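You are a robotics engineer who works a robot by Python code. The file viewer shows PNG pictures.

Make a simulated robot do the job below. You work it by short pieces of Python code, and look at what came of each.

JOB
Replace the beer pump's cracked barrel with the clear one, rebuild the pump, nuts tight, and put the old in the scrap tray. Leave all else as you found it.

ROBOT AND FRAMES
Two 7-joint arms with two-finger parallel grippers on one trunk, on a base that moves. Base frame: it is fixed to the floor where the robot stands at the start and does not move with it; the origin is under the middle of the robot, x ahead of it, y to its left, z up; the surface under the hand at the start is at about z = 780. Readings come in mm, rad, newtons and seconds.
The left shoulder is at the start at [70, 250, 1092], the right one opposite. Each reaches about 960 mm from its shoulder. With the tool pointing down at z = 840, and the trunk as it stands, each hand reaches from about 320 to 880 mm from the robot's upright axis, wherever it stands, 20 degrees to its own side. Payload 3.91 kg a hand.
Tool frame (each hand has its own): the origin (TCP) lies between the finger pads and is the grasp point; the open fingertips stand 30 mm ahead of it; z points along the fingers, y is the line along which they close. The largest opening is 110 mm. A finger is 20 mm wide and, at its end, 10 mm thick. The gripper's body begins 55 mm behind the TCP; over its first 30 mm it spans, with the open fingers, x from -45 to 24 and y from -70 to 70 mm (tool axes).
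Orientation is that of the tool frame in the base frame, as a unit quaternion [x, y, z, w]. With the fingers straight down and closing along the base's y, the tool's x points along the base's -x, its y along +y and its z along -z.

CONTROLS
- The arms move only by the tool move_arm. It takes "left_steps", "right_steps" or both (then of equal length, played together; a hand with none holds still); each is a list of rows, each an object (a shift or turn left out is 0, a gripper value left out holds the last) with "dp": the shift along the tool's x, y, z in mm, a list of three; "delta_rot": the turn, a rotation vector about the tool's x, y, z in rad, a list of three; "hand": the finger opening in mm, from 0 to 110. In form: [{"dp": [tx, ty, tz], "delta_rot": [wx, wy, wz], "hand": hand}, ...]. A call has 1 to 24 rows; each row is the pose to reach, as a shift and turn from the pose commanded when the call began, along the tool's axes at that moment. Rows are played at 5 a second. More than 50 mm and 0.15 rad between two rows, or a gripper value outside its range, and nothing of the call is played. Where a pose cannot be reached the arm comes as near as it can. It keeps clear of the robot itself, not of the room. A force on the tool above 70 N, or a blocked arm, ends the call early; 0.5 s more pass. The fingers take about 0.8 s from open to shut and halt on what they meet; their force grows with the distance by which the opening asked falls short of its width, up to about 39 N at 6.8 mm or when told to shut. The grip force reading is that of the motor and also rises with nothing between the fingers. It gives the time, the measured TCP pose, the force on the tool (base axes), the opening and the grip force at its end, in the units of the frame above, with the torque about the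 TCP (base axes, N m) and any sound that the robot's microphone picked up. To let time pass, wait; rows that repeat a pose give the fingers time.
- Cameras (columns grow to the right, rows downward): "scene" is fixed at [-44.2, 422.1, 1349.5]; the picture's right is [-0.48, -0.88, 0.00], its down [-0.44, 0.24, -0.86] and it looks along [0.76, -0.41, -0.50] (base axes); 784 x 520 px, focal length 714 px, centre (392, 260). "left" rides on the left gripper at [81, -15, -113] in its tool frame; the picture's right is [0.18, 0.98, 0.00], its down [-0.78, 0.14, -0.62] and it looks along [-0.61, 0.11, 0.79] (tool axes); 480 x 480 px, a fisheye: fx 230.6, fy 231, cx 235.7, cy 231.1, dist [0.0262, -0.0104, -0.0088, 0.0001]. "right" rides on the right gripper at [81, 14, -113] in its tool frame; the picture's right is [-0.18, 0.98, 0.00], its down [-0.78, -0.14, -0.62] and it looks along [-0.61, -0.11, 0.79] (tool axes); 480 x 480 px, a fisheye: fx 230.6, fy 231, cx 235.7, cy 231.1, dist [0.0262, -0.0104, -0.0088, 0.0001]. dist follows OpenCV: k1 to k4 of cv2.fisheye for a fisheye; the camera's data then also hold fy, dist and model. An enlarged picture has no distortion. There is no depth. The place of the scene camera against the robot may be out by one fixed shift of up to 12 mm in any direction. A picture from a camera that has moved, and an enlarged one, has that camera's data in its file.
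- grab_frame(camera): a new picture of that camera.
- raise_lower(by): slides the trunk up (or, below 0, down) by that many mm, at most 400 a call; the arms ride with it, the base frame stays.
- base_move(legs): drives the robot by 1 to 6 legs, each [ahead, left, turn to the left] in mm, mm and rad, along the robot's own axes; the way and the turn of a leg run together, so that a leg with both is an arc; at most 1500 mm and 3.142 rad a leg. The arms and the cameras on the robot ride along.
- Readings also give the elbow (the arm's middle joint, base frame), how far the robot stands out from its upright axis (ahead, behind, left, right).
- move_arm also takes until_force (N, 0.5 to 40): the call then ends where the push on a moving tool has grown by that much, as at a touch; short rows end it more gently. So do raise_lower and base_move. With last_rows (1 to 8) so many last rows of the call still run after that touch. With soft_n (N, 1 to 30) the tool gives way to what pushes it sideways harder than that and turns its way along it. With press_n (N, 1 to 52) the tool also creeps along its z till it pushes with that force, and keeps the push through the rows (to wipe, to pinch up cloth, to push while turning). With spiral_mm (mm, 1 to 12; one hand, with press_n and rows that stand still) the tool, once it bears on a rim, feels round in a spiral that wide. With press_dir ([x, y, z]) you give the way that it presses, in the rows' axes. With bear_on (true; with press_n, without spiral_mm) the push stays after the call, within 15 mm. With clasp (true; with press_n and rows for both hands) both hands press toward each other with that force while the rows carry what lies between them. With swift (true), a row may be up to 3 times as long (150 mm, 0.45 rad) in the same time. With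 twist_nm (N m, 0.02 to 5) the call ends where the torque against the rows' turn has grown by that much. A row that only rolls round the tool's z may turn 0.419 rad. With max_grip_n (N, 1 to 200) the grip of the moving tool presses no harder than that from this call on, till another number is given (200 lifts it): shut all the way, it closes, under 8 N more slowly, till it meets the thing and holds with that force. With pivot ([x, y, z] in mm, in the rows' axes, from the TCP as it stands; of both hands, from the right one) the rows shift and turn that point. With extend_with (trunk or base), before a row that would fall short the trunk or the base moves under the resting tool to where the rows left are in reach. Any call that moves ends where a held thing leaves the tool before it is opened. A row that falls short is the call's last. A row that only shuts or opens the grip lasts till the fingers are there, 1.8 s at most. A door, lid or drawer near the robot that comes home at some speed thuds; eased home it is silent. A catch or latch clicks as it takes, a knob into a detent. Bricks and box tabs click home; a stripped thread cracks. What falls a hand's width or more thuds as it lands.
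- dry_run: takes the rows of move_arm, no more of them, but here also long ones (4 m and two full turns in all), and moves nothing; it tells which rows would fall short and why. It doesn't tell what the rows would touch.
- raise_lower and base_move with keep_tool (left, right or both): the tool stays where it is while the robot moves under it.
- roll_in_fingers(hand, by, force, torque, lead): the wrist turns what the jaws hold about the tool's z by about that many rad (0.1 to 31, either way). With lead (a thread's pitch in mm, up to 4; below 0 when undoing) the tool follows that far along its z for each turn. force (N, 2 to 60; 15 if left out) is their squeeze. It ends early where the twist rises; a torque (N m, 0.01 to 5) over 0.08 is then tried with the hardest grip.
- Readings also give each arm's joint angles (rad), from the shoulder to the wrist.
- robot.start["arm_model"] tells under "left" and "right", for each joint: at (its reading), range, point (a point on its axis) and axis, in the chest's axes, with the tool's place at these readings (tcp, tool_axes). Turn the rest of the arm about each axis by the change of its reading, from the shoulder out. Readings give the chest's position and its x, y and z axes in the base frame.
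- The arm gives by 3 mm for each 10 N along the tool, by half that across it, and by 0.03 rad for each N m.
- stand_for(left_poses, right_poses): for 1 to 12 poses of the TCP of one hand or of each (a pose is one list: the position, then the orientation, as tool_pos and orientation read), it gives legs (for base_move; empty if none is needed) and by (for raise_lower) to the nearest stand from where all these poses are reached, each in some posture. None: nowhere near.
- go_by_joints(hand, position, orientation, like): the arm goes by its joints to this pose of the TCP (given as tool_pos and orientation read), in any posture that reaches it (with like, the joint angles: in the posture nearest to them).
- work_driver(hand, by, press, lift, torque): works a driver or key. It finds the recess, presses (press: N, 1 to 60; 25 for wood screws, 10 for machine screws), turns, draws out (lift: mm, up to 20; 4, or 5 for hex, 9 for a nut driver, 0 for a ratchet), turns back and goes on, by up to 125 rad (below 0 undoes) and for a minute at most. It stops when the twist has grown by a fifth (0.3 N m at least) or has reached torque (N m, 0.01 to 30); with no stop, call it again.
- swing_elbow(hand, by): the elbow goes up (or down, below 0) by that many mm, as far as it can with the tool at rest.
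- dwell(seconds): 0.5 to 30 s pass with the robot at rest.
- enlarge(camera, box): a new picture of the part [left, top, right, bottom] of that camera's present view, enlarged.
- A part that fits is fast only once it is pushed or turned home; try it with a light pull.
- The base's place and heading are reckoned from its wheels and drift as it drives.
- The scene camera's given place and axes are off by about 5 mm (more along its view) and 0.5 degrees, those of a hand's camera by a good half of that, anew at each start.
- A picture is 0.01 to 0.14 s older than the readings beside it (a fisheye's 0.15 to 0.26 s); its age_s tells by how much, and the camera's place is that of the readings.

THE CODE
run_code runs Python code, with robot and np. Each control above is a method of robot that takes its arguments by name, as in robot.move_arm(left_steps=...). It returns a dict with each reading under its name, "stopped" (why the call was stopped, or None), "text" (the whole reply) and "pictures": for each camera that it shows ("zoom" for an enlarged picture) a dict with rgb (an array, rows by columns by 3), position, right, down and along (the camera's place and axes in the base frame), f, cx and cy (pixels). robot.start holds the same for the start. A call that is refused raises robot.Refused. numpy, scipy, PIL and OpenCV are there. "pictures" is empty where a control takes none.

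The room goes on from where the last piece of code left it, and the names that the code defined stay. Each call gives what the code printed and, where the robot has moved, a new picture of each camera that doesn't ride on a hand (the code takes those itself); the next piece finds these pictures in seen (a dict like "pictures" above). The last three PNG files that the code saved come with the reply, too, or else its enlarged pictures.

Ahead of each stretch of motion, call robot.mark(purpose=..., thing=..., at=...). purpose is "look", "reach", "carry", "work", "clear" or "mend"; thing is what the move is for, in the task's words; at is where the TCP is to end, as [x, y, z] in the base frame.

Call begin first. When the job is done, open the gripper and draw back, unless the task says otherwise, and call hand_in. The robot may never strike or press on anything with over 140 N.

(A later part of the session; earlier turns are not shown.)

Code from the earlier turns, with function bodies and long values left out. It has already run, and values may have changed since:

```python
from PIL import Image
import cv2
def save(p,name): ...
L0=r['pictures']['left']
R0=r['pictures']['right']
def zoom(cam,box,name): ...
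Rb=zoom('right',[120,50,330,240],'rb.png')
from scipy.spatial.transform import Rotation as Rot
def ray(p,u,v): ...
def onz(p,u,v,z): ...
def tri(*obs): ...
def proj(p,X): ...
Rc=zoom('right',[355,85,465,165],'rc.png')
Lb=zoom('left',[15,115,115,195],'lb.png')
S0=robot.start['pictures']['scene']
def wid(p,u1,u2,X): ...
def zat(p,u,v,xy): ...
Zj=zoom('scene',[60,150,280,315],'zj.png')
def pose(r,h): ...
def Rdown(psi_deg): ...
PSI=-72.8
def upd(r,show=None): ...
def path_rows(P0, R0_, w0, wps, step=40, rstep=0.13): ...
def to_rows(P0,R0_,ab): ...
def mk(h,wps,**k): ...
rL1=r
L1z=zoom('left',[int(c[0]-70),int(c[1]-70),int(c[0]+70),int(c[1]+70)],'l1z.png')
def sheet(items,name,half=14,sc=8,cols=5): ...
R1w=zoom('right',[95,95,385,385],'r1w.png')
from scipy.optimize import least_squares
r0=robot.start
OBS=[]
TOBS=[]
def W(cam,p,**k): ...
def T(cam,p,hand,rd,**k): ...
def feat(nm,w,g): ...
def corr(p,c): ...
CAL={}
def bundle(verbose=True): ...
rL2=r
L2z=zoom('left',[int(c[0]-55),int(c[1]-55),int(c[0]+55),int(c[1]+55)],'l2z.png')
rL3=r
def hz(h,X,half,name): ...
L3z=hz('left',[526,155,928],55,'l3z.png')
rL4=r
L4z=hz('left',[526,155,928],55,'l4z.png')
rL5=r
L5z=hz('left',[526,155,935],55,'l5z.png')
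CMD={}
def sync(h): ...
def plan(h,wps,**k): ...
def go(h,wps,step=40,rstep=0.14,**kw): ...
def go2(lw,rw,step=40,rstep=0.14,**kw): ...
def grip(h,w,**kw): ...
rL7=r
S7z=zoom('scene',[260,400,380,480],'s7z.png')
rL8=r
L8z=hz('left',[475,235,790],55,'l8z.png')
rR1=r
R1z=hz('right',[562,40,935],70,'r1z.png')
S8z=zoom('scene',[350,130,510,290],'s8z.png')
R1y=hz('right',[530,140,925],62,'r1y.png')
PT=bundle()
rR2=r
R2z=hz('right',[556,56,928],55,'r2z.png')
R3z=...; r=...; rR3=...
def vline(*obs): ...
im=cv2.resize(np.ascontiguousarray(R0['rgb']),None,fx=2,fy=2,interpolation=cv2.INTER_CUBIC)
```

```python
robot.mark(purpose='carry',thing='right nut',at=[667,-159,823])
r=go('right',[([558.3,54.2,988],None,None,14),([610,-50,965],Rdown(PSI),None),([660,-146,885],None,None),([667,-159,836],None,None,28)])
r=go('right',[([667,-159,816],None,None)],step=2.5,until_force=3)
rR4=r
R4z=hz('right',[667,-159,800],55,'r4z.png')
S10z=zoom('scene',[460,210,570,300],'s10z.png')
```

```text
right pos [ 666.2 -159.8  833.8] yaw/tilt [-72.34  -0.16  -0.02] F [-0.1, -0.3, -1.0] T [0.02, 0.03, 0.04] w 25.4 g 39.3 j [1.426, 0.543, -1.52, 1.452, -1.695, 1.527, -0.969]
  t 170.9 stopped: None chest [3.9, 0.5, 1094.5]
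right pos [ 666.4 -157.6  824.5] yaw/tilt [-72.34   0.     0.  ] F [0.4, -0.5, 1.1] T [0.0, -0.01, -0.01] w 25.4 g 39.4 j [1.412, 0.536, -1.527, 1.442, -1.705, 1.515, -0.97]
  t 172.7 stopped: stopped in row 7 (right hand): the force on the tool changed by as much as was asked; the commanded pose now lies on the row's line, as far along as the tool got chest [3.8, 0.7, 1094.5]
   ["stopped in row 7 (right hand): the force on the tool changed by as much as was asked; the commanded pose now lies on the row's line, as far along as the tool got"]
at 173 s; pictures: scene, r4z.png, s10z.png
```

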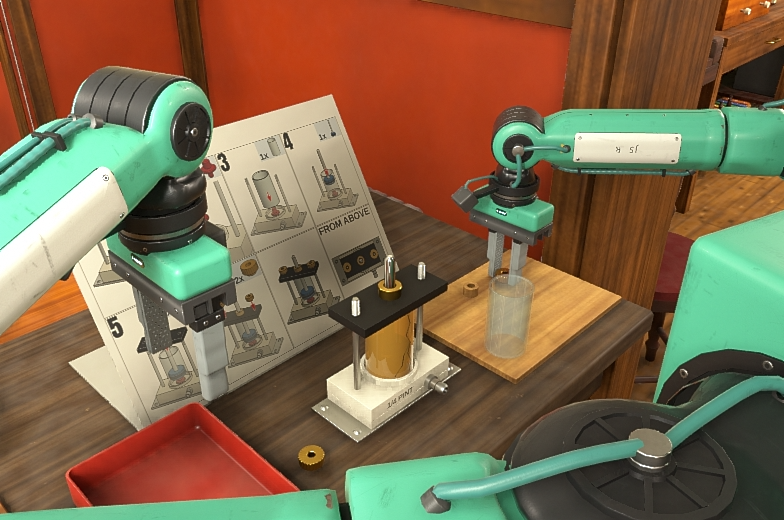

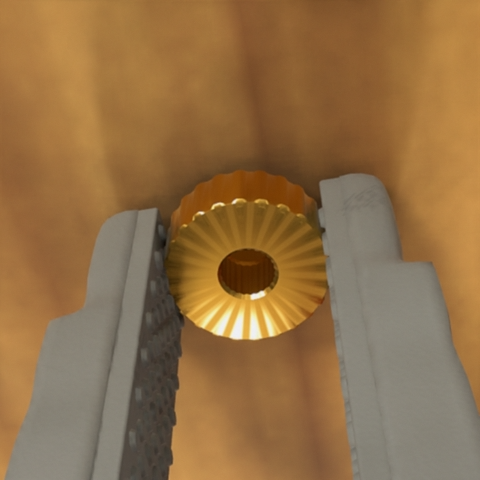

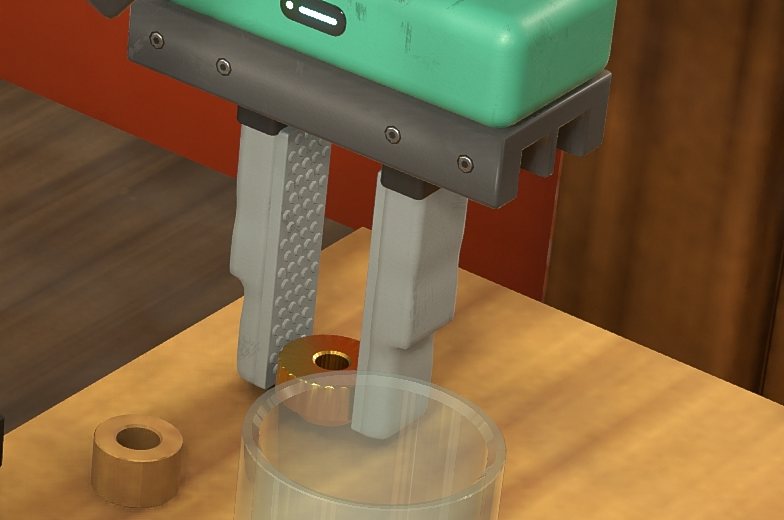

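```python
robot.mark(purpose='clear',thing='right nut',at=[664,-154,870])
r=grip('right',42); rR5=r
R5z=hz('right',[667,-159,800],55,'r5z.png')
robot.mark(purpose='reach',thing='top plate',at=[542,105,938])
r=go('right',[([664,-154,870],None,None),([630,-90,950],Rdown(PSI),72),([566,30,1000],None,None),([542,104.8,985],None,None),([542,104.8,960],None,None)])
rR6=r
R6z=hz('right',[541,105,915],85,'r6z.png')
S11z=zoom('scene',[320,215,460,345],'s11z.png')
print(proj(corr(R6z,CAL['right']),[PT['sL'],PT['rod'],PT['pnl'],PT['pfl']]))
```

```text
right pos [ 666.  -157.4  824.5] yaw/tilt [-72.34  -0.07  -0.09] F [-0.5, -0.3, 0.1] T [-0.02, -0.01, 0.02] w 42.8 g 0.1 j [1.412, 0.534, -1.527, 1.442, -1.705, 1.515, -0.97]
  t 173.3 stopped: None chest [3.8, 0.7, 1094.5]
   mean F [0.15, 0.37, 0.21]
right pos [543.5 102.9 958.2] yaw/tilt [-72.91   0.02  -0.16] F [-0.4, -0.2, -0.3] T [0.04, -0.03, -0.01] w 72.4 g 0.0 j [1.595, 0.072, -1.452, 1.506, -1.557, 1.693, -0.431]
  t 176.1 stopped: None chest [3.5, 1.4, 1094.8]
[[211.50679832 110.55760998]
 [253.92687017 373.85225806]
 [ 87.82231221  56.63365862]
 [325.29197623   8.58374151]]
at 176 s; pictures: scene, r5z.png, r6z.png, s11z.png
```

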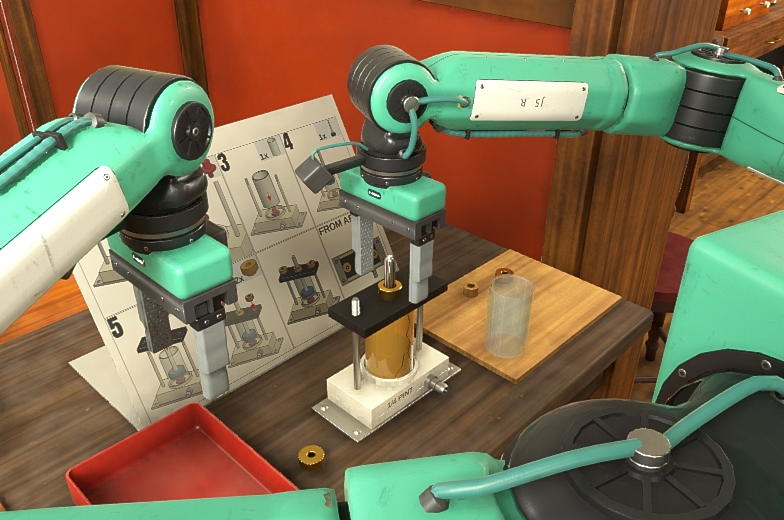

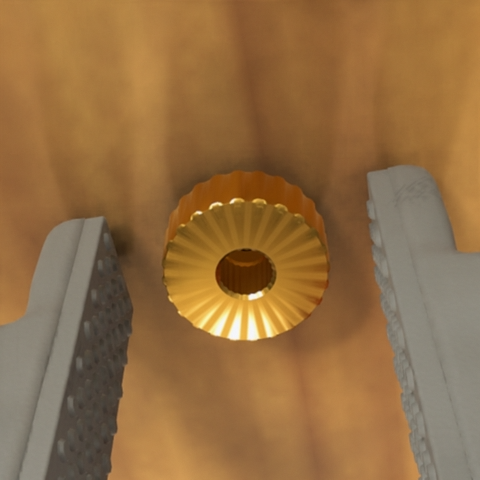

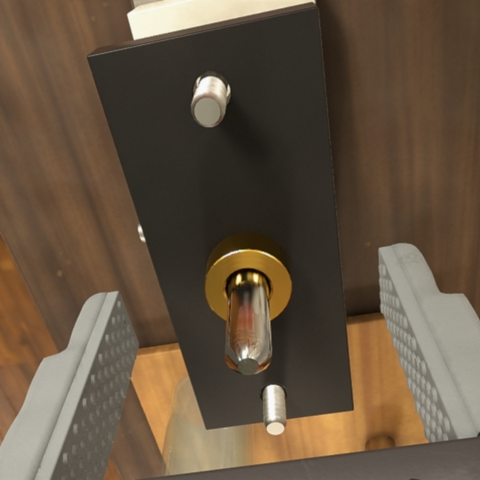

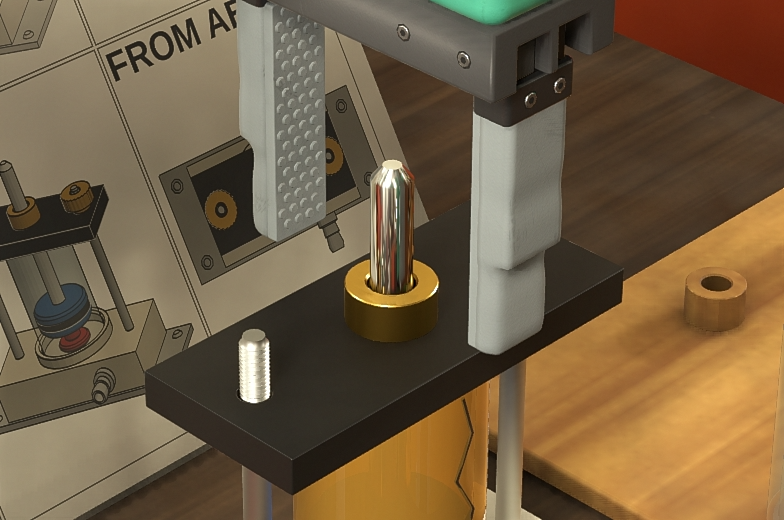

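```python
g=robot.grab_frame(camera='right'); print(g.keys())
MOUNT={}
for h,p in (('left',L0),('right',R0)):
    P,Rm=pose(r0,h); A=np.array([p['right'],p['down'],p['along']],float).T
    MOUNT[h]=(Rm.inv().apply(np.array(p['position'])-P),Rm.inv()*Rot.from_matrix(A)); print(MOUNT[h][0])
def tcp_of(h,p):
    A=Rot.from_matrix(np.array([p['right'],p['down'],p['along']],float).T); Rm=A*MOUNT[h][1].inv()
    return np.array(p['position'])-Rm.apply(MOUNT[h][0]),Rm
def show_tcp(h,p):
    P,Rm=tcp_of(h,p); print(P.round(1),(Rm*Rdown(0).inv()).as_euler('ZYX',degrees=True).round(2))
for p,rd in ((R1z,rR1),(R2z,rR2),(R3z,rR3),(R4z,rR4),(R6z,rR6),(g['pictures']['right'],rR6)):
    show_tcp('right',p); print('   ',rd['right_tool_pos'])
W('right',R6z,sL=(207,112),rod=(249,367),pnl=(88,57),pfl=(318,6),sR=(275,428),pnr=(207,430),pfr=(353,409))
W('right',R2z,sR=(252,295))
OBS[:]=[o for o in OBS if not (o[1] is Rc and o[2] in('pfr','pnr'))]
T('scene',S11z,'right',rR6,s1m=(404,33),s2m=(464,60),fpp=(276,243),fpm=(325,222))
T('scene',S10z,'right',rR4,s2p=(157,40),s1p=(223,67),s1m=(392,134),s2m=(465,164))
T('right',R6z,'right',rR6,fmp=(118,291),fmm=(139,346),fpp=(378,249))
PT=bundle()
```

```text
dict_keys(['stopped', 'text', 'taken', 'pictures'])
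[  80.22401055  -14.72401055 -111.91055198]
[  80.65867788   15.83894132 -113.33894132]
[555.4  57.4 999. ] [-72.87   0.03   0.05]
    [555.1, 56.7, 999.4]
[555.3  56.3 951.9] [-72.94  -0.13   0.07]
    [556.9, 54.4, 953.0]
[555.4  55.8 961.1] [-62.69  -0.65   0.12]
    [558.3, 54.2, 961.3]
[ 665.3 -157.   824.8] [-72.63   0.01  -0.04]
    [666.4, -157.6, 824.5]
[541.3 104.5 958.8] [-73.18  -0.02  -0.09]
    [543.5, 102.9, 958.2]
[541.3 104.5 958.8] [-73.18  -0.02  -0.09]
    [543.5, 102.9, 958.2]
scene [-0.0011  0.0064 -0.0049 -5.2498  0.5448 -1.4337]
left [ 0.0028 -0.0004 -0.0018  0.8493  0.066  -0.9168]
right [ 0.0015 -0.0059  0.001  -1.5874 -2.2342 -0.9194]
g [ 23.8509  25.1691  45.831  -64.2722   9.7994   1.1365  29.9838]
b1 [543.4 190.3 788.2]
b2 [491.  173.7 787.6]
bfl [666.3  21.4 788. ]
bfr [ 741.2 -224.9  788.2]
bnl [476.5 -35.  788.9]
bush [660.8 -93.3 803.2]
pfl [548.9 176.6 917.3]
pfr [590.   45.6 907.6]
pnl [494.3 159.9 917.5]
pnr [532.9  34.6 917.2]
rod [540.8 105.8 967. ]
sL [525.6 155.4 936.2]
sR [555.5  56.3 936.4]
rms 1.4827201968552564 [(('right', 'sR'), [2.3, 0.0]), (('left', 'pfl'), [2.3, -0.2]), (('left', 'pfl'), [-0.1, -3.3]), (('right', 'sR'), [-3.1, -0.6]), (('right', 'rod'), [-2.1, -2.0]), (('right', 'pnr'), [-0.1, -3.5]), (('right', 'sL'), [2.2, -0.1]), (('right', 'rod'), [1.4, 5.5]), (('right', 'pfl'), [2.3, 0.6]), (('right', 'sR'), [1.8, 5.7]), (('right', 'pnr'), [2.1, 3.6]), (('right', 'pfr'), [3.7, -0.1]), (('right', 'sR'), [2.2, -0.7]), (('scene', 'right', 'fpp'), [-2.5, 1.8]), (('scene', 'left', 'fpm'), [-0.2, -2.0]), (('right', 'right', 's1p'), [-5.5, 0.5]), (('right', 'right', 's2p'), [-8.0, 1.2]), (('scene', 'right', 'fpm'), [1.2, -2.1]), (('scene', 'right', 'fpm'), [1.1, -2.7]), (('right', 'right', 'fmp'), [6.6, 0.6]), (('right', 'right',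 'fmm'), [5.6, -0.6]), (('right', 'right', 'fpp'), [4.0, 0.2])]
at 176 s; pictures: none, as the robot has not moved
```

```python
NOM={'left':(np.array([81,-15,-113.]),None),'right':(np.array([81,14,-113.]),None)}
stops={'left':[(L0,r0),(L1z,rL1),(L2z,rL2),(L3z,rL3),(L4z,rL4),(L5z,rL5),(L8z,rL8)],'right':[(R0,r0),(R1w,rL1),(R1z,rR1),(R2z,rR2),(R3z,rR3),(R4z,rR4),(R6z,rR6)]}
for h in stops:
    ts=[];Rs=[]
    for p,rd in stops[h]:
        P,Rm=pose(rd,h); A=np.array([p['right'],p['down'],p['along']],float).T
        ts.append(Rm.inv().apply(np.array(p['position'])-P)); Rs.append((Rm.inv()*Rot.from_matrix(A)).as_quat())
    Rm_=Rot.from_quat(Rs).mean(); print(h,np.round(ts,1).tolist(),np.degrees((Rot.from_quat(Rs)*Rm_.inv()).magnitude()).round(2))
    MOUNT[h]=(NOM[h][0],Rm_)
# each stop: true pose = camera-derived pose + correction
STOPS={}
def stop(name,h,p,rds):
    STOPS[name]=dict(h=h,p=p,rds=rds,base=tcp_of(h,p))
stop('L0','left',L0,[r0]);stop('L1','left',L1z,[rL1]);stop('L2','left',L2z,[rL2]);stop('L8','left',L8z,[rL7,rL8])
stop('R0','right',R0,[r0]);stop('R0b','right',R1w,[rL1]);stop('R1','right',R1z,[rR1]);stop('R2','right',R2z,[rR2]);stop('R4','right',R4z,[rR4]);stop('R6','right',R6z,[rR6])
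def stop_of_pic(h,p): return min((k for k in STOPS if STOPS[k]['h']==h),key=lambda k:np.linalg.norm(np.array(STOPS[k]['p']['position'])-p['position']))
def stop_of_rd(h,rd): return [k for k in STOPS if STOPS[k]['h']==h and any(rd is x for x in STOPS[k]['rds'])][0]
def cam_at(h,p,P,Rm,c=None):
    A=(Rm*MOUNT[h][1]).as_matrix(); q=dict(p); q['right'],q['down'],q['along']=A.T; q['position']=P+Rm.apply(MOUNT[h][0])
    return corr(q,CAL[h] if c is None else c)
def tcam(h,p): return cam_at(h,p,np.zeros(3),Rot.identity())
TRUE={}
def bundle(verbose=True):
    names=sorted({o[2] for o in OBS}); sn=list(STOPS)
    X0=[PT[nm] if nm in PT else tri(*[(o[1],o[3],o[4]) for o in OBS if o[2]==nm])[0] for nm in names]
    g0=np.array([23.8,25.2,45.8,-64.3,10,1,30.]); gs=np.array([2,2,2,3,0.5,0.7,0.5])
    ci={'scene':0,'left':6,'right':12}
    sig=np.array([.009]*3+[5,5,8]+([.005]*3+[3,3,4])*2); ps=np.tile([.8]*3+[.002]*3,len(sn))
    o0=25+3*len(names)
    oi=[None if o[0]=='scene' else stop_of_pic(o[0],o[1]) for o in OBS]
    ti=[stop_of_rd(o[2],o[3]) if o[0]=='scene' else None for o in TOBS]
    def poses(x): return {k:(STOPS[k]['base'][0]+x[o0+6*i:o0+6*i+3],Rot.from_rotvec(x[o0+6*i+3:o0+6*i+6])*STOPS[k]['base'][1]) for i,k in enumerate(sn)}
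    def res(x):
        out=[];TP=poses(x);cache={}
        for (cam,p,nm,u,v),k in zip(OBS,oi):
            c=x[ci[cam]:ci[cam]+6]; i=25+3*names.index(nm)
            if id(p) not in cache: cache[id(p)]=corr(p,c) if k is None else cam_at(cam,p,*TP[k],c)
            out+=list((proj(cache[id(p)],x[i:i+3])[0]-[u,v])/1.2)
        cache={}
        for (cam,p,h,rd,nm,u,v),k in zip(TOBS,ti):
            c=x[ci[cam]:ci[cam]+6]; F=feat(nm,rd[h+'_grip_width'],x[18:25])
            if id(p) not in cache: cache[id(p)]=corr(p,c) if k else cam_at(h,p,np.zeros(3),Rot.identity(),c)
            X=TP[k][0]+TP[k][1].apply(F) if k else F
            out+=list((proj(cache[id(p)],X)[0]-[u,v])/(1.2 if nm[0]=='s' else 2.0))
        return np.r_[out,x[:18]/sig,(x[18:25]-g0)/gs,x[o0:]/ps]
    s=least_squares(res,np.r_[CAL['scene'],CAL['left'],CAL['right'],g0,np.ravel(X0),np.zeros(6*len(sn))],x_scale=np.r_[sig,gs,np.ones(3*len(names)),ps],max_nfev=8)
    x=s.x
    for k,i in ci.items(): CAL[k]=x[i:i+6]
    CAL['g']=x[18:25]; P_={nm:x[25+3*i:28+3*i] for i,nm in enumerate(names)}; TRUE.update(poses(x))
    if verbose:
        for k in CAL: print(k,CAL[k].round(4))
        print({k:P_[k].round(1).tolist() for k in P_})
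        for k in sn: print(k,TRUE[k][0].round(1),(TRUE[k][1]*Rdown(0).inv()).as_euler('ZYX',degrees=True).round(2),'cam-derived',STOPS[k]['base'][0].round(1),'read',STOPS[k]['rds'][0][STOPS[k]['h']+'_tool_pos'])
        rr=s.fun[:2*(len(OBS)+len(TOBS))].reshape(-1,2); labs=[(o[0],o[2]) for o in OBS]+[(o[0],o[2],o[4]) for o in TOBS]
        print('rms',np.sqrt((rr**2).mean()),[(l,e.round(1).tolist()) for l,e in zip(labs,rr) if np.abs(e).max()>2])
    return P_
PT=bundle()
```

```text
left [[80.2, -14.7, -111.9], [80.6, -13.4, -113.2], [80.7, -15.1, -114.0], [80.0, -13.6, -112.3], [79.7, -14.7, -112.9], [80.1, -15.6, -114.4], [80.3, -13.2, -112.6]] [0.22 0.06 0.1  0.13 0.08 0.12 0.16]
right [[80.7, 15.8, -113.3], [82.4, 17.4, -112.7], [81.0, 16.6, -113.1], [82.9, 15.0, -112.3], [83.4, 14.1, -113.2], [81.5, 15.4, -113.6], [82.9, 14.5, -113.9]] [0.16 0.17 0.11 0.07 0.09 0.15 0.14]
scene [-0.0012  0.0056 -0.0059 -5.6831 -0.1602  0.6888]
left [ 0.0037  0.0015 -0.0034  2.004   0.8133 -0.3055]
right [-0.0026 -0.0024  0.0037 -0.0054 -3.5291  0.2543]
g [ 23.6679  25.1902  45.8501 -64.1715   9.6998   0.9242  29.9515]
{'b1': [544.7, 190.6, 788.5], 'b2': [492.3, 174.0, 788.0], 'bfl': [667.6, 22.1, 788.5], 'bfr': [742.3, -223.4, 788.8], 'bnl': [478.4, -34.4, 789.2], 'bush': [662.5, -92.5, 803.4], 'pfl': [550.5, 176.6, 917.3], 'pfr': [590.1, 48.4, 911.4], 'pnl': [496.2, 159.9, 917.3], 'pnr': [534.4, 35.1, 917.3], 'rod': [542.3, 106.5, 966.9], 'sL': [527.2, 155.6, 936.0], 'sR': [557.3, 57.0, 936.0]}
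L0 [ 521.9  330.5 1041.8] [-0.02 -0.03  0.01] cam-derived [ 521.5  330.9 1041.4] read [520.5, 330.3, 1042.3]
L1 [ 527.4  155.4 1000.2] [-73.06   0.07   0.22] cam-derived [ 527.4  155.4 1000.6] read [525.8, 155.3, 1000.4]
L2 [527.4 154.8 950. ] [-72.54   0.06   0.2 ] cam-derived [527.5 154.6 950.2] read [527.3, 155.0, 949.1]
L8 [477.2 234.8 812.6] [-72.75  -0.13  -0.18] cam-derived [477.1 234.6 812.5] read [474.7, 234.9, 813.1]
R0 [ 568.3 -103.4 1042.8] [-0.01  0.07 -0.14] cam-derived [ 567.6 -102.4 1042.7] read [567.2, -104.4, 1042.3]
R0b [ 567.6 -102.9 1042.4] [ 0.05  0.14 -0.05] cam-derived [ 567.6 -102.9 1042.4] read [569.0, -106.5, 1042.7]
R1 [556.2  58.1 999.1] [-72.74   0.05  -0.02] cam-derived [557.4  57.6 999.4] read [555.1, 56.7, 999.4]
R2 [557.5  56.7 952.2] [-72.78  -0.16   0.04] cam-derived [557.4  56.5 952.3] read [556.9, 54.4, 953.0]
R4 [ 667.5 -156.4  824.7] [-72.5   -0.03  -0.07] cam-derived [ 667.3 -156.8  825.1] read [666.4, -157.6, 824.5]
R6 [543.2 104.5 960.1] [-72.94  -0.15  -0.04] cam-derived [543.3 104.7 959.2] read [543.5, 102.9, 958.2]
rms 0.7292822175340674 [(('right', 'rod'), [0.2, 3.4]), (('right', 'sR'), [1.1, 3.0]), (('right', 'pnr'), [0.3, 2.1]), (('scene', 'right', 'fpm'), [0.6, -3.1])]
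at 176 s; pictures: none, as the robot has not moved
```

```python
def true_pose(h): return tcp_of(h,robot.grab_frame(camera=h)['pictures'][h])
def tp(h):
    P,Rm=true_pose(h); print('  true',h,P.round(1),(Rm*Rdown(0).inv()).as_euler('ZYX',degrees=True).round(2),'| cmd',CMD[h][0].round(1),(CMD[h][1]*Rdown(0).inv()).as_euler('ZYX',degrees=True).round(2)); return P,Rm
def sync(h): CMD[h]=true_pose(h)
PSI=-73.0; AX=np.array([542.3,106.3]); n=np.array([np.cos(np.radians(17)),np.sin(np.radians(17)),0]); a=np.array([-n[1],n[0],0])
sync('right')
r=go('right',[([*AX,937.5],Rdown(PSI),66)],step=12)
tp('right')
r=grip('right',0); print(r['right_ft_force']); rR7=r
PL_grip=tp('right')
R7z=hz('right',[541,105,915],95,'r7z.png')
S12z=zoom('scene',[320,235,460,345],'s12z.png')
```

```text
right pos [542.6 105.6 938.7] yaw/tilt [-72.91   0.36   0.3 ] F [-0.6, -0.5, 0.6] T [0.01, -0.01, -0.02] w 65.7 g 0.1 j [1.566, 0.073, -1.473, 1.513, -1.587, 1.66, -0.429]
  t 177.0 stopped: None chest [4.2, 2.1, 1093.9]
  true right [544.2 106.7 937.7] [-72.94   0.21   0.19] | cmd [542.3 106.3 937.5] [-73.   0.   0.]
right pos [542.5 107.3 936.7] yaw/tilt [-73.01  -0.12   0.23] F [-2.1, 1.3, -0.4] T [0.0, 0.1, -0.02] w 57.5 g 38.8 j [1.567, 0.07, -1.475, 1.511, -1.585, 1.663, -0.428]
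  t 177.9 stopped: None chest [3.9, 2.0, 1093.9]
   mean F [-1.81, -0.28, 0.21]
[-2.1, 1.3, -0.4]
  true right [542.2 107.6 938.8] [-72.89  -0.04   0.11] | cmd [542.3 106.3 937.5] [-73.   0.   0.]
at 178 s; pictures: scene, r7z.png, s12z.png
```

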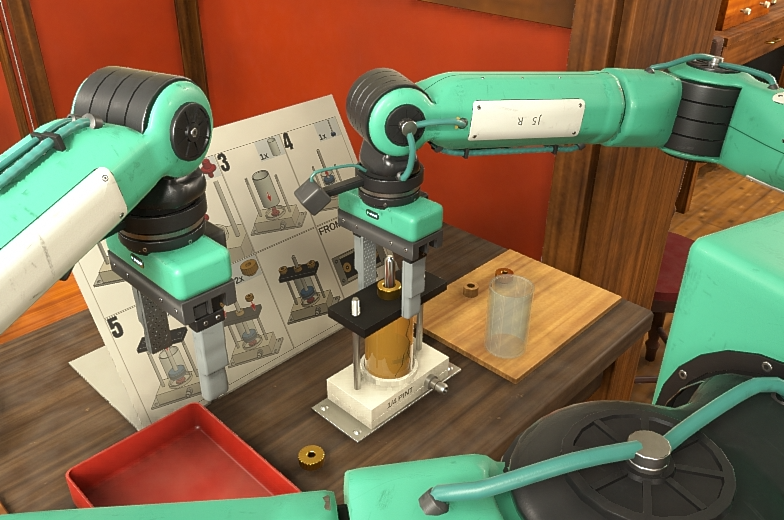

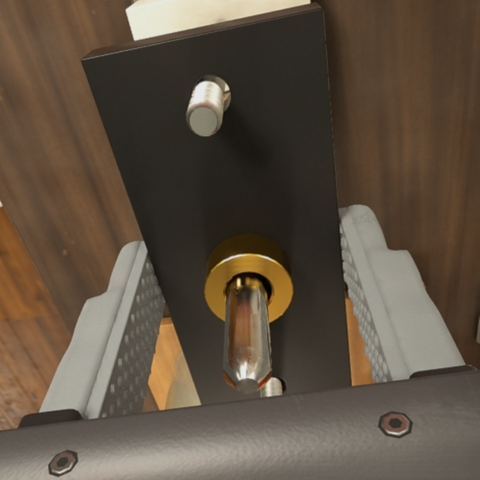

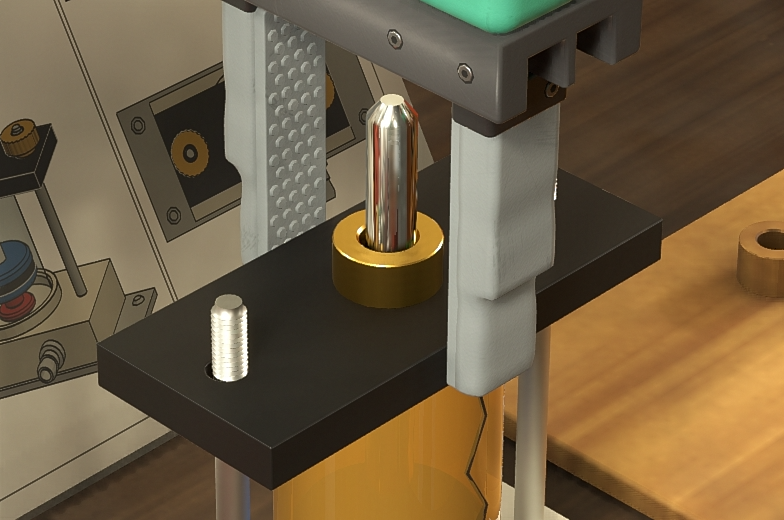

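```python
robot.mark(purpose='carry',thing='top plate',at=[587,-189,822])
p1=np.array([*AX,0])-0.9*n
r=go('right',[(p1+[0,0,942],None,None),(p1+[0,0,1012],None,None)],step=5,until_force=10)
tp('right'); rR8=r
R8z=hz('right',[541,105,990],95,'r8z.png')
S13z=zoom('scene',[300,180,480,350],'s13z.png')
L13z=hz('left',[542,106,950],60,'l13z.png')
```

```text
right pos [ 541.   107.3 1012.6] yaw/tilt [-72.91  -0.12   0.23] F [0.4, 0.1, -0.7] T [0.01, -0.01, -0.02] w 57.5 g 39.5 j [1.669, 0.056, -1.4, 1.477, -1.497, 1.752, -0.433]
  t 181.4 stopped: None chest [4.3, 2.1, 1093.9]
  true right [ 542.7  108.  1013.2] [-72.95  -0.04   0.2 ] | cmd [ 541.4  106.  1012. ] [-73.   0.   0.]
at 181 s; pictures: scene, r8z.png, s13z.png, l13z.png
```

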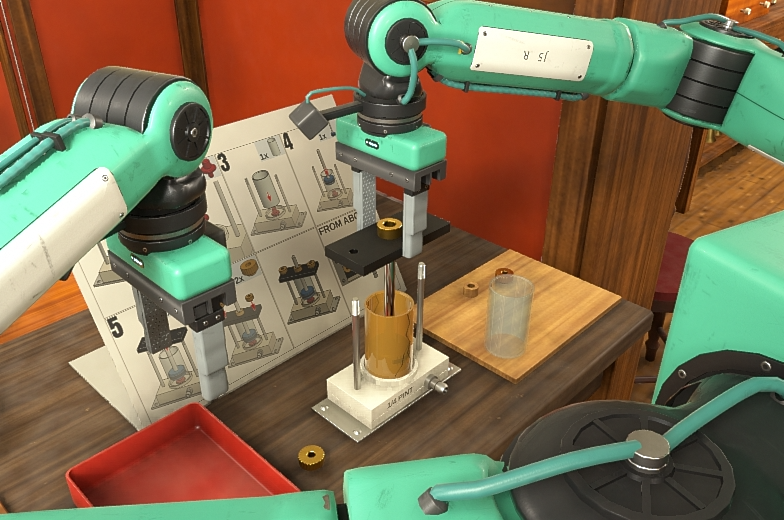

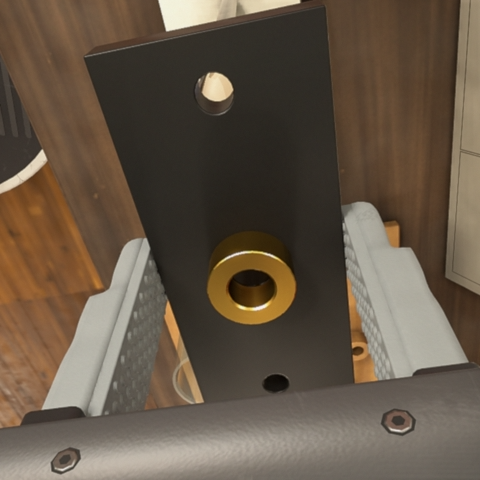

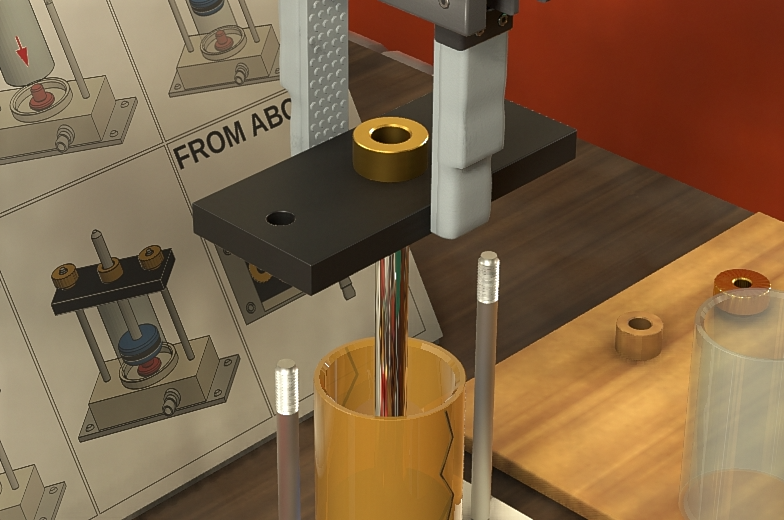

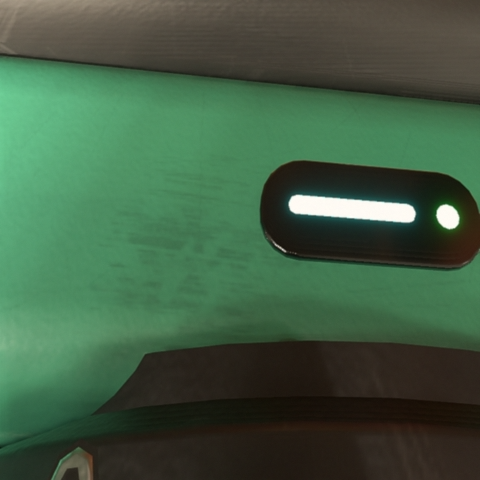

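```python
r=go('right',[([565,10,1012],None,None),([582,-140,975],None,None),([587,-186,925],None,None),([587,-189,836],None,None,30)])
r=go('right',[([587,-189,814],None,None)],step=2.5,until_force=4)
PL_put=tp('right'); rR9=r
R9z=hz('right',[587,-189,800],95,'r9z.png')
S14z=zoom('scene',[460,215,640,345],'s14z.png')
S14y=zoom('scene',[310,245,470,395],'s14y.png')
```

```text
right pos [ 587.4 -187.6  835.9] yaw/tilt [-73.01  -0.21   0.3 ] F [0.4, 0.5, -0.7] T [-0.04, 0.01, -0.01] w 57.5 g 38.5 j [1.393, 0.717, -1.503, 1.766, -1.721, 1.545, -0.822]
  t 184.3 stopped: None chest [5.5, -0.2, 1093.6]
right pos [ 586.5 -187.9  821.5] yaw/tilt [-72.85   0.39   0.14] F [0.5, 0.1, -1.3] T [0.03, -0.01, 0.01] w 57.5 g 39.0 j [1.37, 0.717, -1.51, 1.756, -1.733, 1.522, -0.833]
  t 186.6 stopped: stopped in row 9 (right hand): the force on the tool changed by as much as was asked; the commanded pose now lies on the row's line, as far along as the tool got chest [5.5, -0.3, 1093.5]
   ["stopped in row 9 (right hand): the force on the tool changed by as much as was asked; the commanded pose now lies on the row's line, as far along as the tool got"]
  true right [ 586.9 -187.1  821.6] [-72.84   0.35   0.03] | cmd [ 586.9 -187.1  821.6] [-72.84   0.35   0.03]
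at 187 s; pictures: scene, r9z.png, s14z.png, s14y.png
```

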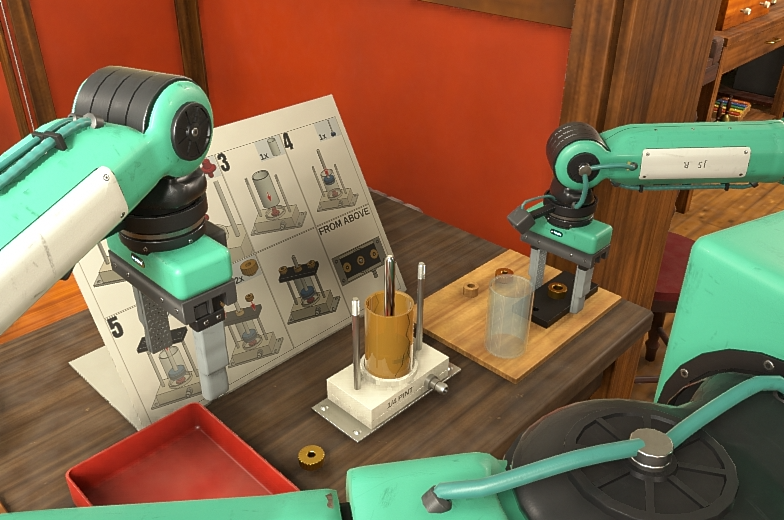

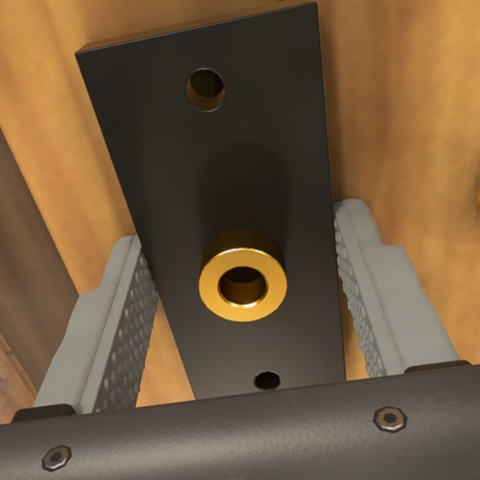

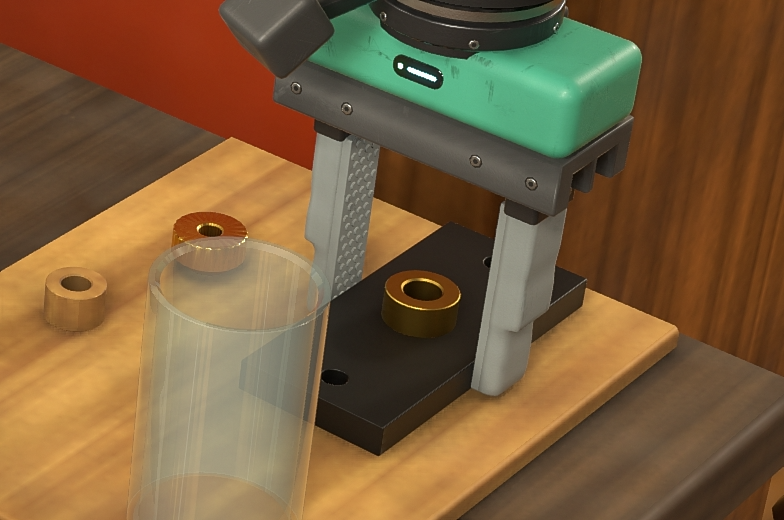

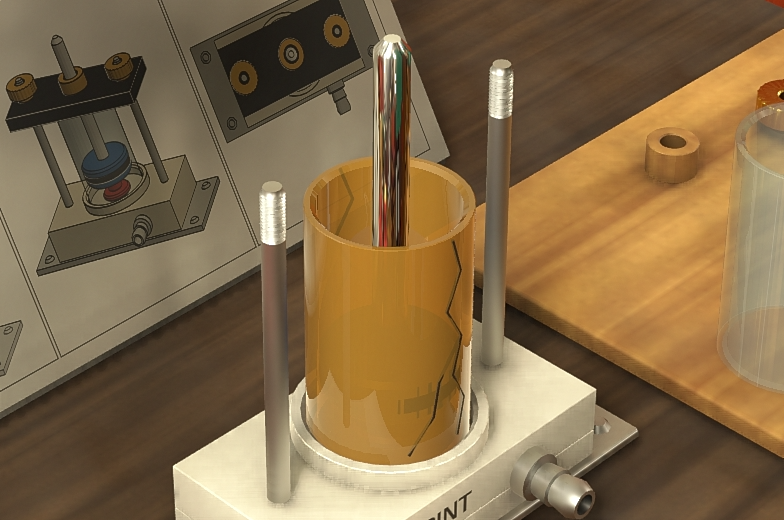

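```python
SC=lambda p: corr(p,CAL['scene'])
print('rod tip before',proj(SC(S14y),PT['rod']),'barrel top',zat(SC(S14y),390,202,AX),'piston top',zat(SC(S14y),390,349,AX))
robot.mark(purpose='clear',thing='top plate',at=[587,-185,870])
r=grip('right',74); rR10=r
R10z=hz('right',[587,-189,800],95,'r10z.png')
robot.mark(purpose='reach',thing='piston',at=[542,106,957])
r=go('right',[([587,-186,870],None,None),([580,-150,950],Rdown(PSI),50),([560,30,1005],None,32),([*AX,1002],None,None),([*AX,957],None,None,23)])
tp('right'); rR11=r
R11z=hz('right',[541,105,915],85,'r11z.png')
S15z=zoom('scene',[310,215,470,395],'s15z.png')
```

```text
rod tip before [[391.43476001  39.31622856]] barrel top [542.4 106.5 906.2] piston top [542.3 106.2 847.3]
right pos [ 587.6 -187.6  822.8] yaw/tilt [-72.91   0.04   0.25] F [-0.7, 0.4, -0.5] T [0.01, 0.0, 0.03] w 73.8 g 0.1 j [1.37, 0.717, -1.511, 1.761, -1.74, 1.522, -0.826]
  t 186.9 stopped: None chest [5.4, -0.2, 1093.6]
   mean F [0.19, -0.36, -0.04]
right pos [543.  106.3 955. ] yaw/tilt [-73.42  -0.12   0.23] F [0.3, -0.7, -0.1] T [-0.02, -0.02, -0.01] w 31.9 g 0.1 j [1.585, 0.07, -1.456, 1.511, -1.574, 1.686, -0.419]
  t 190.3 stopped: None chest [4.7, 2.5, 1094.8]
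  true right [542.6 107.4 954.9] [-73.44  -0.13   0.38] | cmd [542.3 106.3 957. ] [-73.   0.   0.]
at 190 s; pictures: scene, r10z.png, r11z.png, s15z.png
```

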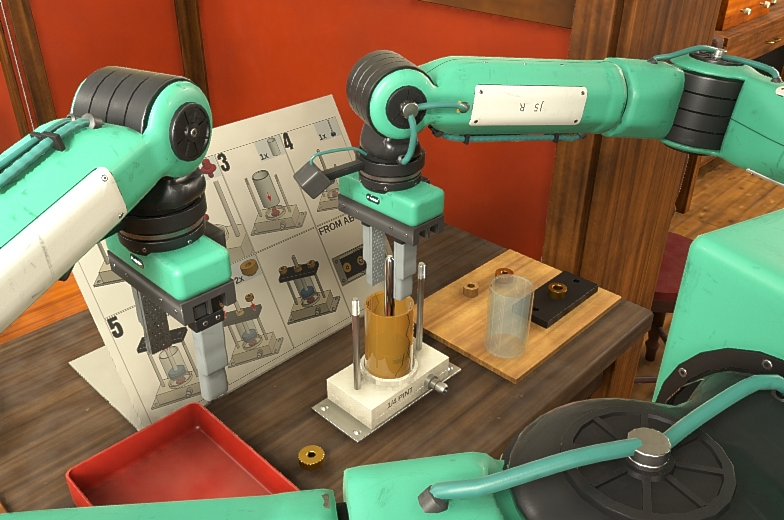

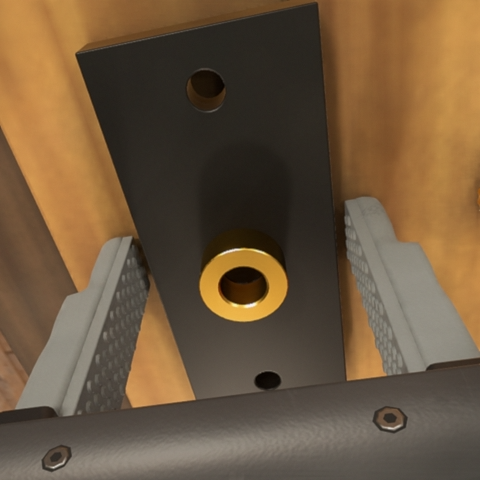

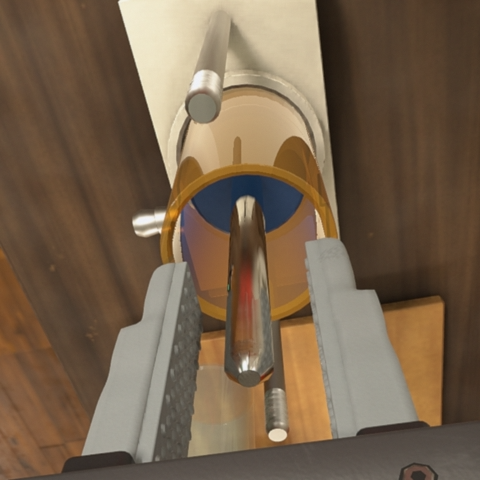

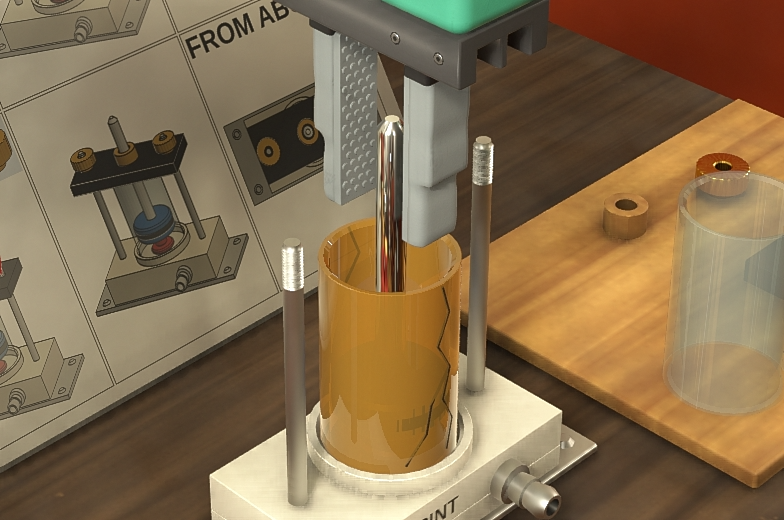

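```python
r=grip('right',0); PI_grip=tp('right'); rR12=r; PI_cmd=CMD['right']
R12z=hz('right',[541,105,915],85,'r12z.png')
S16z=zoom('scene',[310,215,470,395],'s16z.png')
robot.mark(purpose='work',thing='piston',at=[542,106,1075])
r=go('right',[([*AX,977],None,None)],step=4,until_force=15)
tp('right')
S17z=zoom('scene',[310,215,470,395],'s17z.png')
```

```text
right pos [543.1 105.3 955.4] yaw/tilt [-73.42  -0.09   0.07] F [-0.2, -0.4, 0.2] T [0.04, 0.04, 0.01] w 11.1 g 38.5 j [1.585, 0.07, -1.456, 1.508, -1.573, 1.688, -0.422]
  t 190.9 stopped: None chest [4.8, 2.5, 1094.8]
   mean F [-0.09, -0.11, 0.02]
  true right [542.8 106.6 955.3] [-73.48  -0.12   0.16] | cmd [542.3 106.3 957. ] [-73.   0.   0.]
right pos [544.1 104.6 975.3] yaw/tilt [-73.33  -0.25   0.04] F [-0.9, 0.1, -1.4] T [0.0, 0.09, -0.03] w 11.2 g 38.6 j [1.611, 0.065, -1.435, 1.497, -1.548, 1.712, -0.424]
  t 192.4 stopped: None chest [4.9, 2.5, 1094.8]
  true right [544.2 106.3 975.3] [-73.4    0.04   0.02] | cmd [542.3 106.3 977. ] [-73.   0.   0.]
at 192 s; pictures: scene, r12z.png, s16z.png, s17z.png
```

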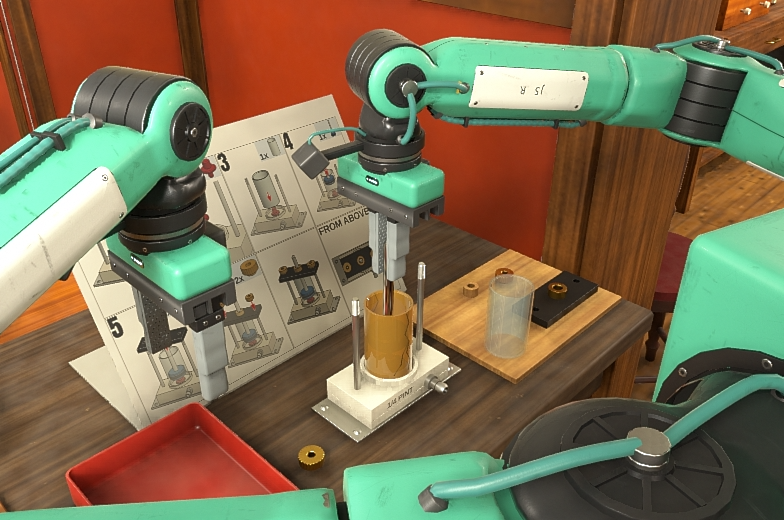

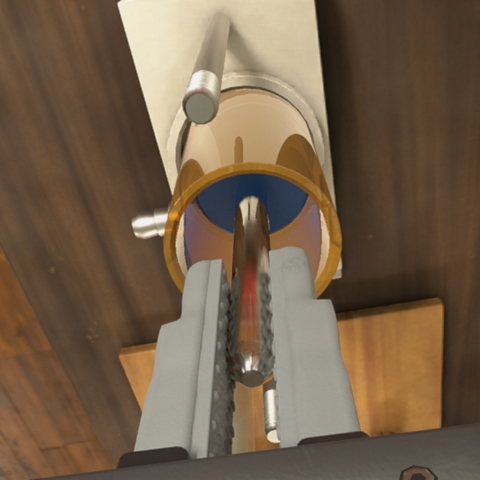

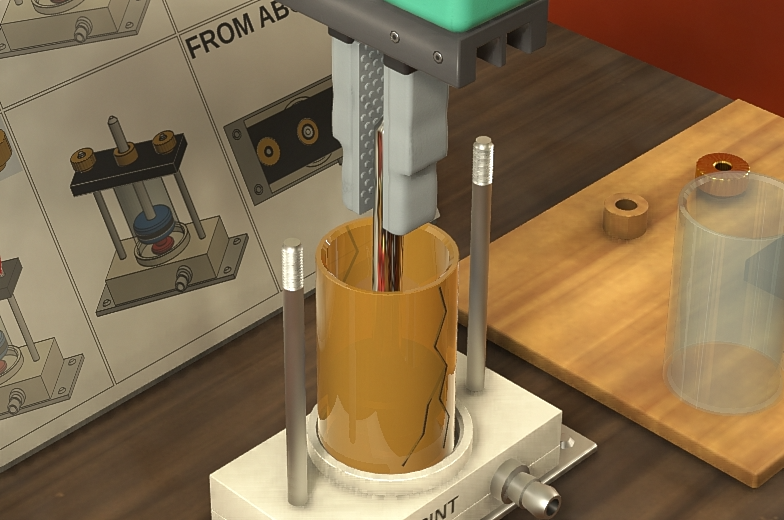

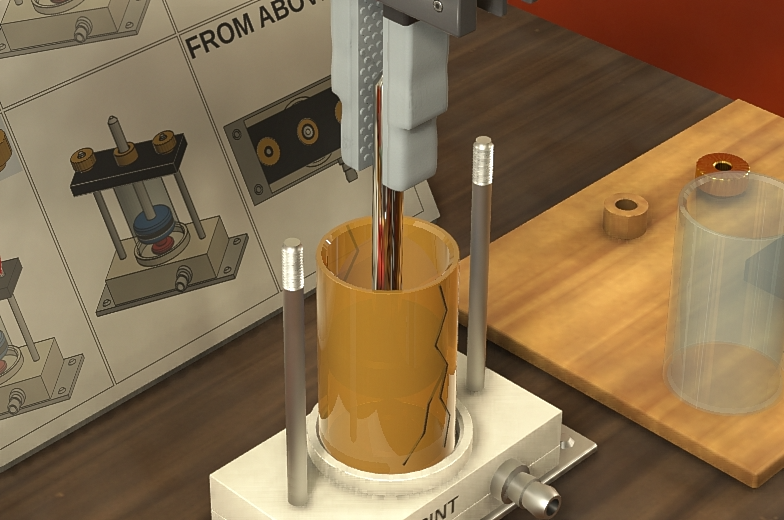

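```python
p1=np.array([*AX,0])-1.2*n
r=go('right',[(p1+[0,0,985],None,None),(p1+[0,0,1075],None,None)],step=9)
tp('right'); rR13=r; PI_cmd_up=CMD['right']
R13z=hz('right',[541,105,945],70,'r13z.png')
S18z=zoom('scene',[310,110,470,395],'s18z.png')
S18y=zoom('scene',[310,245,470,395],'s18y.png')
```

```text
right pos [ 539.7  106.4 1073.3] yaw/tilt [-73.33  -0.18   0.14] F [0.1, 0.6, -1.3] T [0.02, 0.0, 0.0] w 11.2 g 38.5 j [1.831, 0.054, -1.45, 1.426, -1.339, 1.735, -0.454]
  t 195.0 stopped: None chest [3.6, 2.2, 1093.7]
  true right [ 540.2  106.9 1074.1] [-73.44  -0.28   0.11] | cmd [ 541.2  105.9 1075. ] [-73.   0.   0.]
at 195 s; pictures: scene, r13z.png, s18z.png, s18y.png
```

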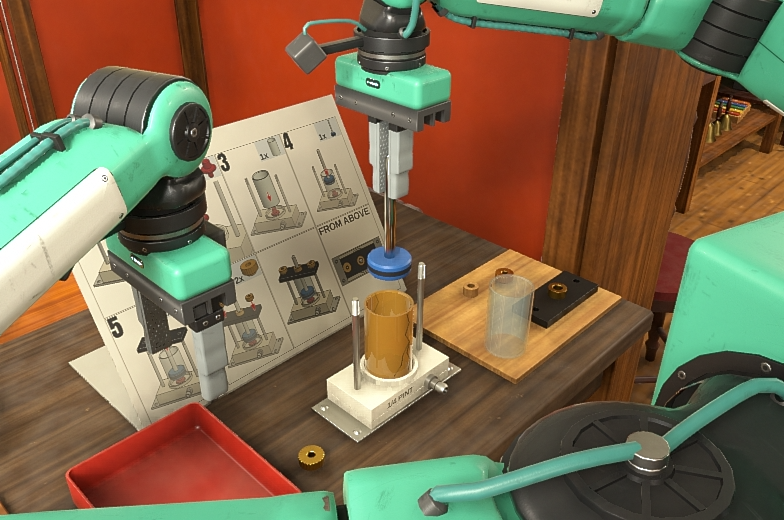

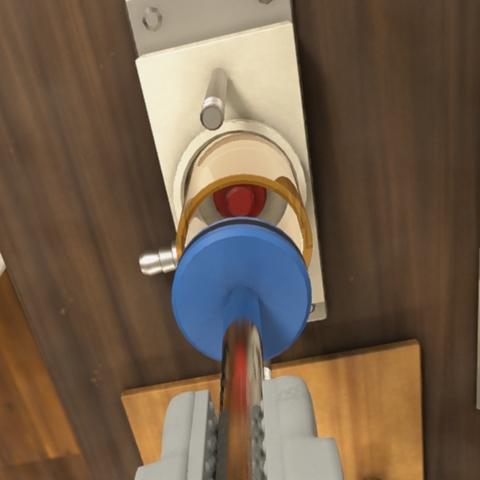

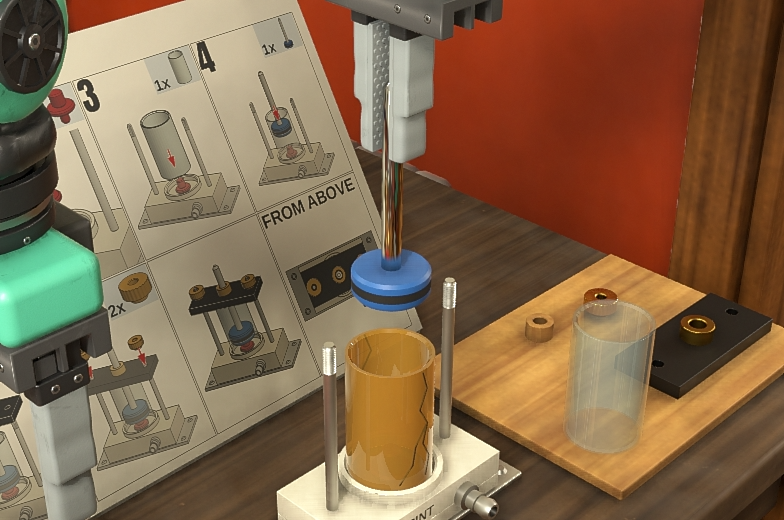

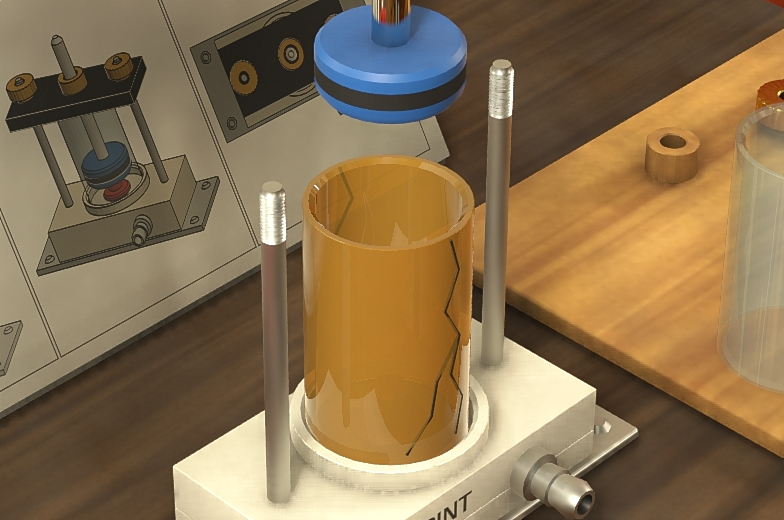

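```python
print('piston top centre',zat(SC(S18y),390,42,AX),'D',wid(SC(S18y),314,467,[*AX,955]))
robot.mark(purpose='carry',thing='piston',at=[590,-300,1075])
r=go('right',[([548,85,1090],None,None),([590,-300,1075],None,None)])
robot.mark(purpose='reach',thing='cracked barrel',at=[542,106,900])
sync('left')
r=go('left',[([530,147,990],Rdown(PSI),76),([*AX,965],None,None,25),([*AX,945],None,None)])
tp('left'); rL14=r
L14z=hz('left',[541,105,905],75,'l14z.png')
S19z=zoom('scene',[310,215,470,395],'s19z.png')
print(proj(corr(L14z,CAL['left']),[PT['sL'],PT['sR'],[*AX,906]]))
```

```text
piston top centre [542.6 106.9 965.8] D 47.78559952527776
right pos [ 588.2 -300.5 1073.9] yaw/tilt [-73.33  -0.18   0.14] F [0.8, -0.1, -1.5] T [0.0, -0.02, -0.02] w 11.2 g 39.4 j [1.84, 0.894, -1.494, 1.686, -1.372, 1.829, -1.037]
  t 197.8 stopped: None chest [4.2, 1.1, 1094.4]
left pos [540.1 107.5 943.8] yaw/tilt [-72.85  -0.02   0.16] F [-0.3, 0.3, 0.5] T [0.02, 0.0, 0.02] w 76.1 g 0.1 j [1.546, 0.581, -1.428, 1.873, 1.581, -1.7, 0.019]
  t 200.8 stopped: None chest [4.5, -1.6, 1094.5]
  true left [542.5 105.4 944.5] [-72.71   0.19   0.21] | cmd [542.3 106.3 945. ] [-73.   0.   0.]
[[294.40147376  80.24464196]
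 [207.18464641 478.34979844]
 [242.49934751 257.63576262]]
at 201 s; pictures: scene, l14z.png, s19z.png
```

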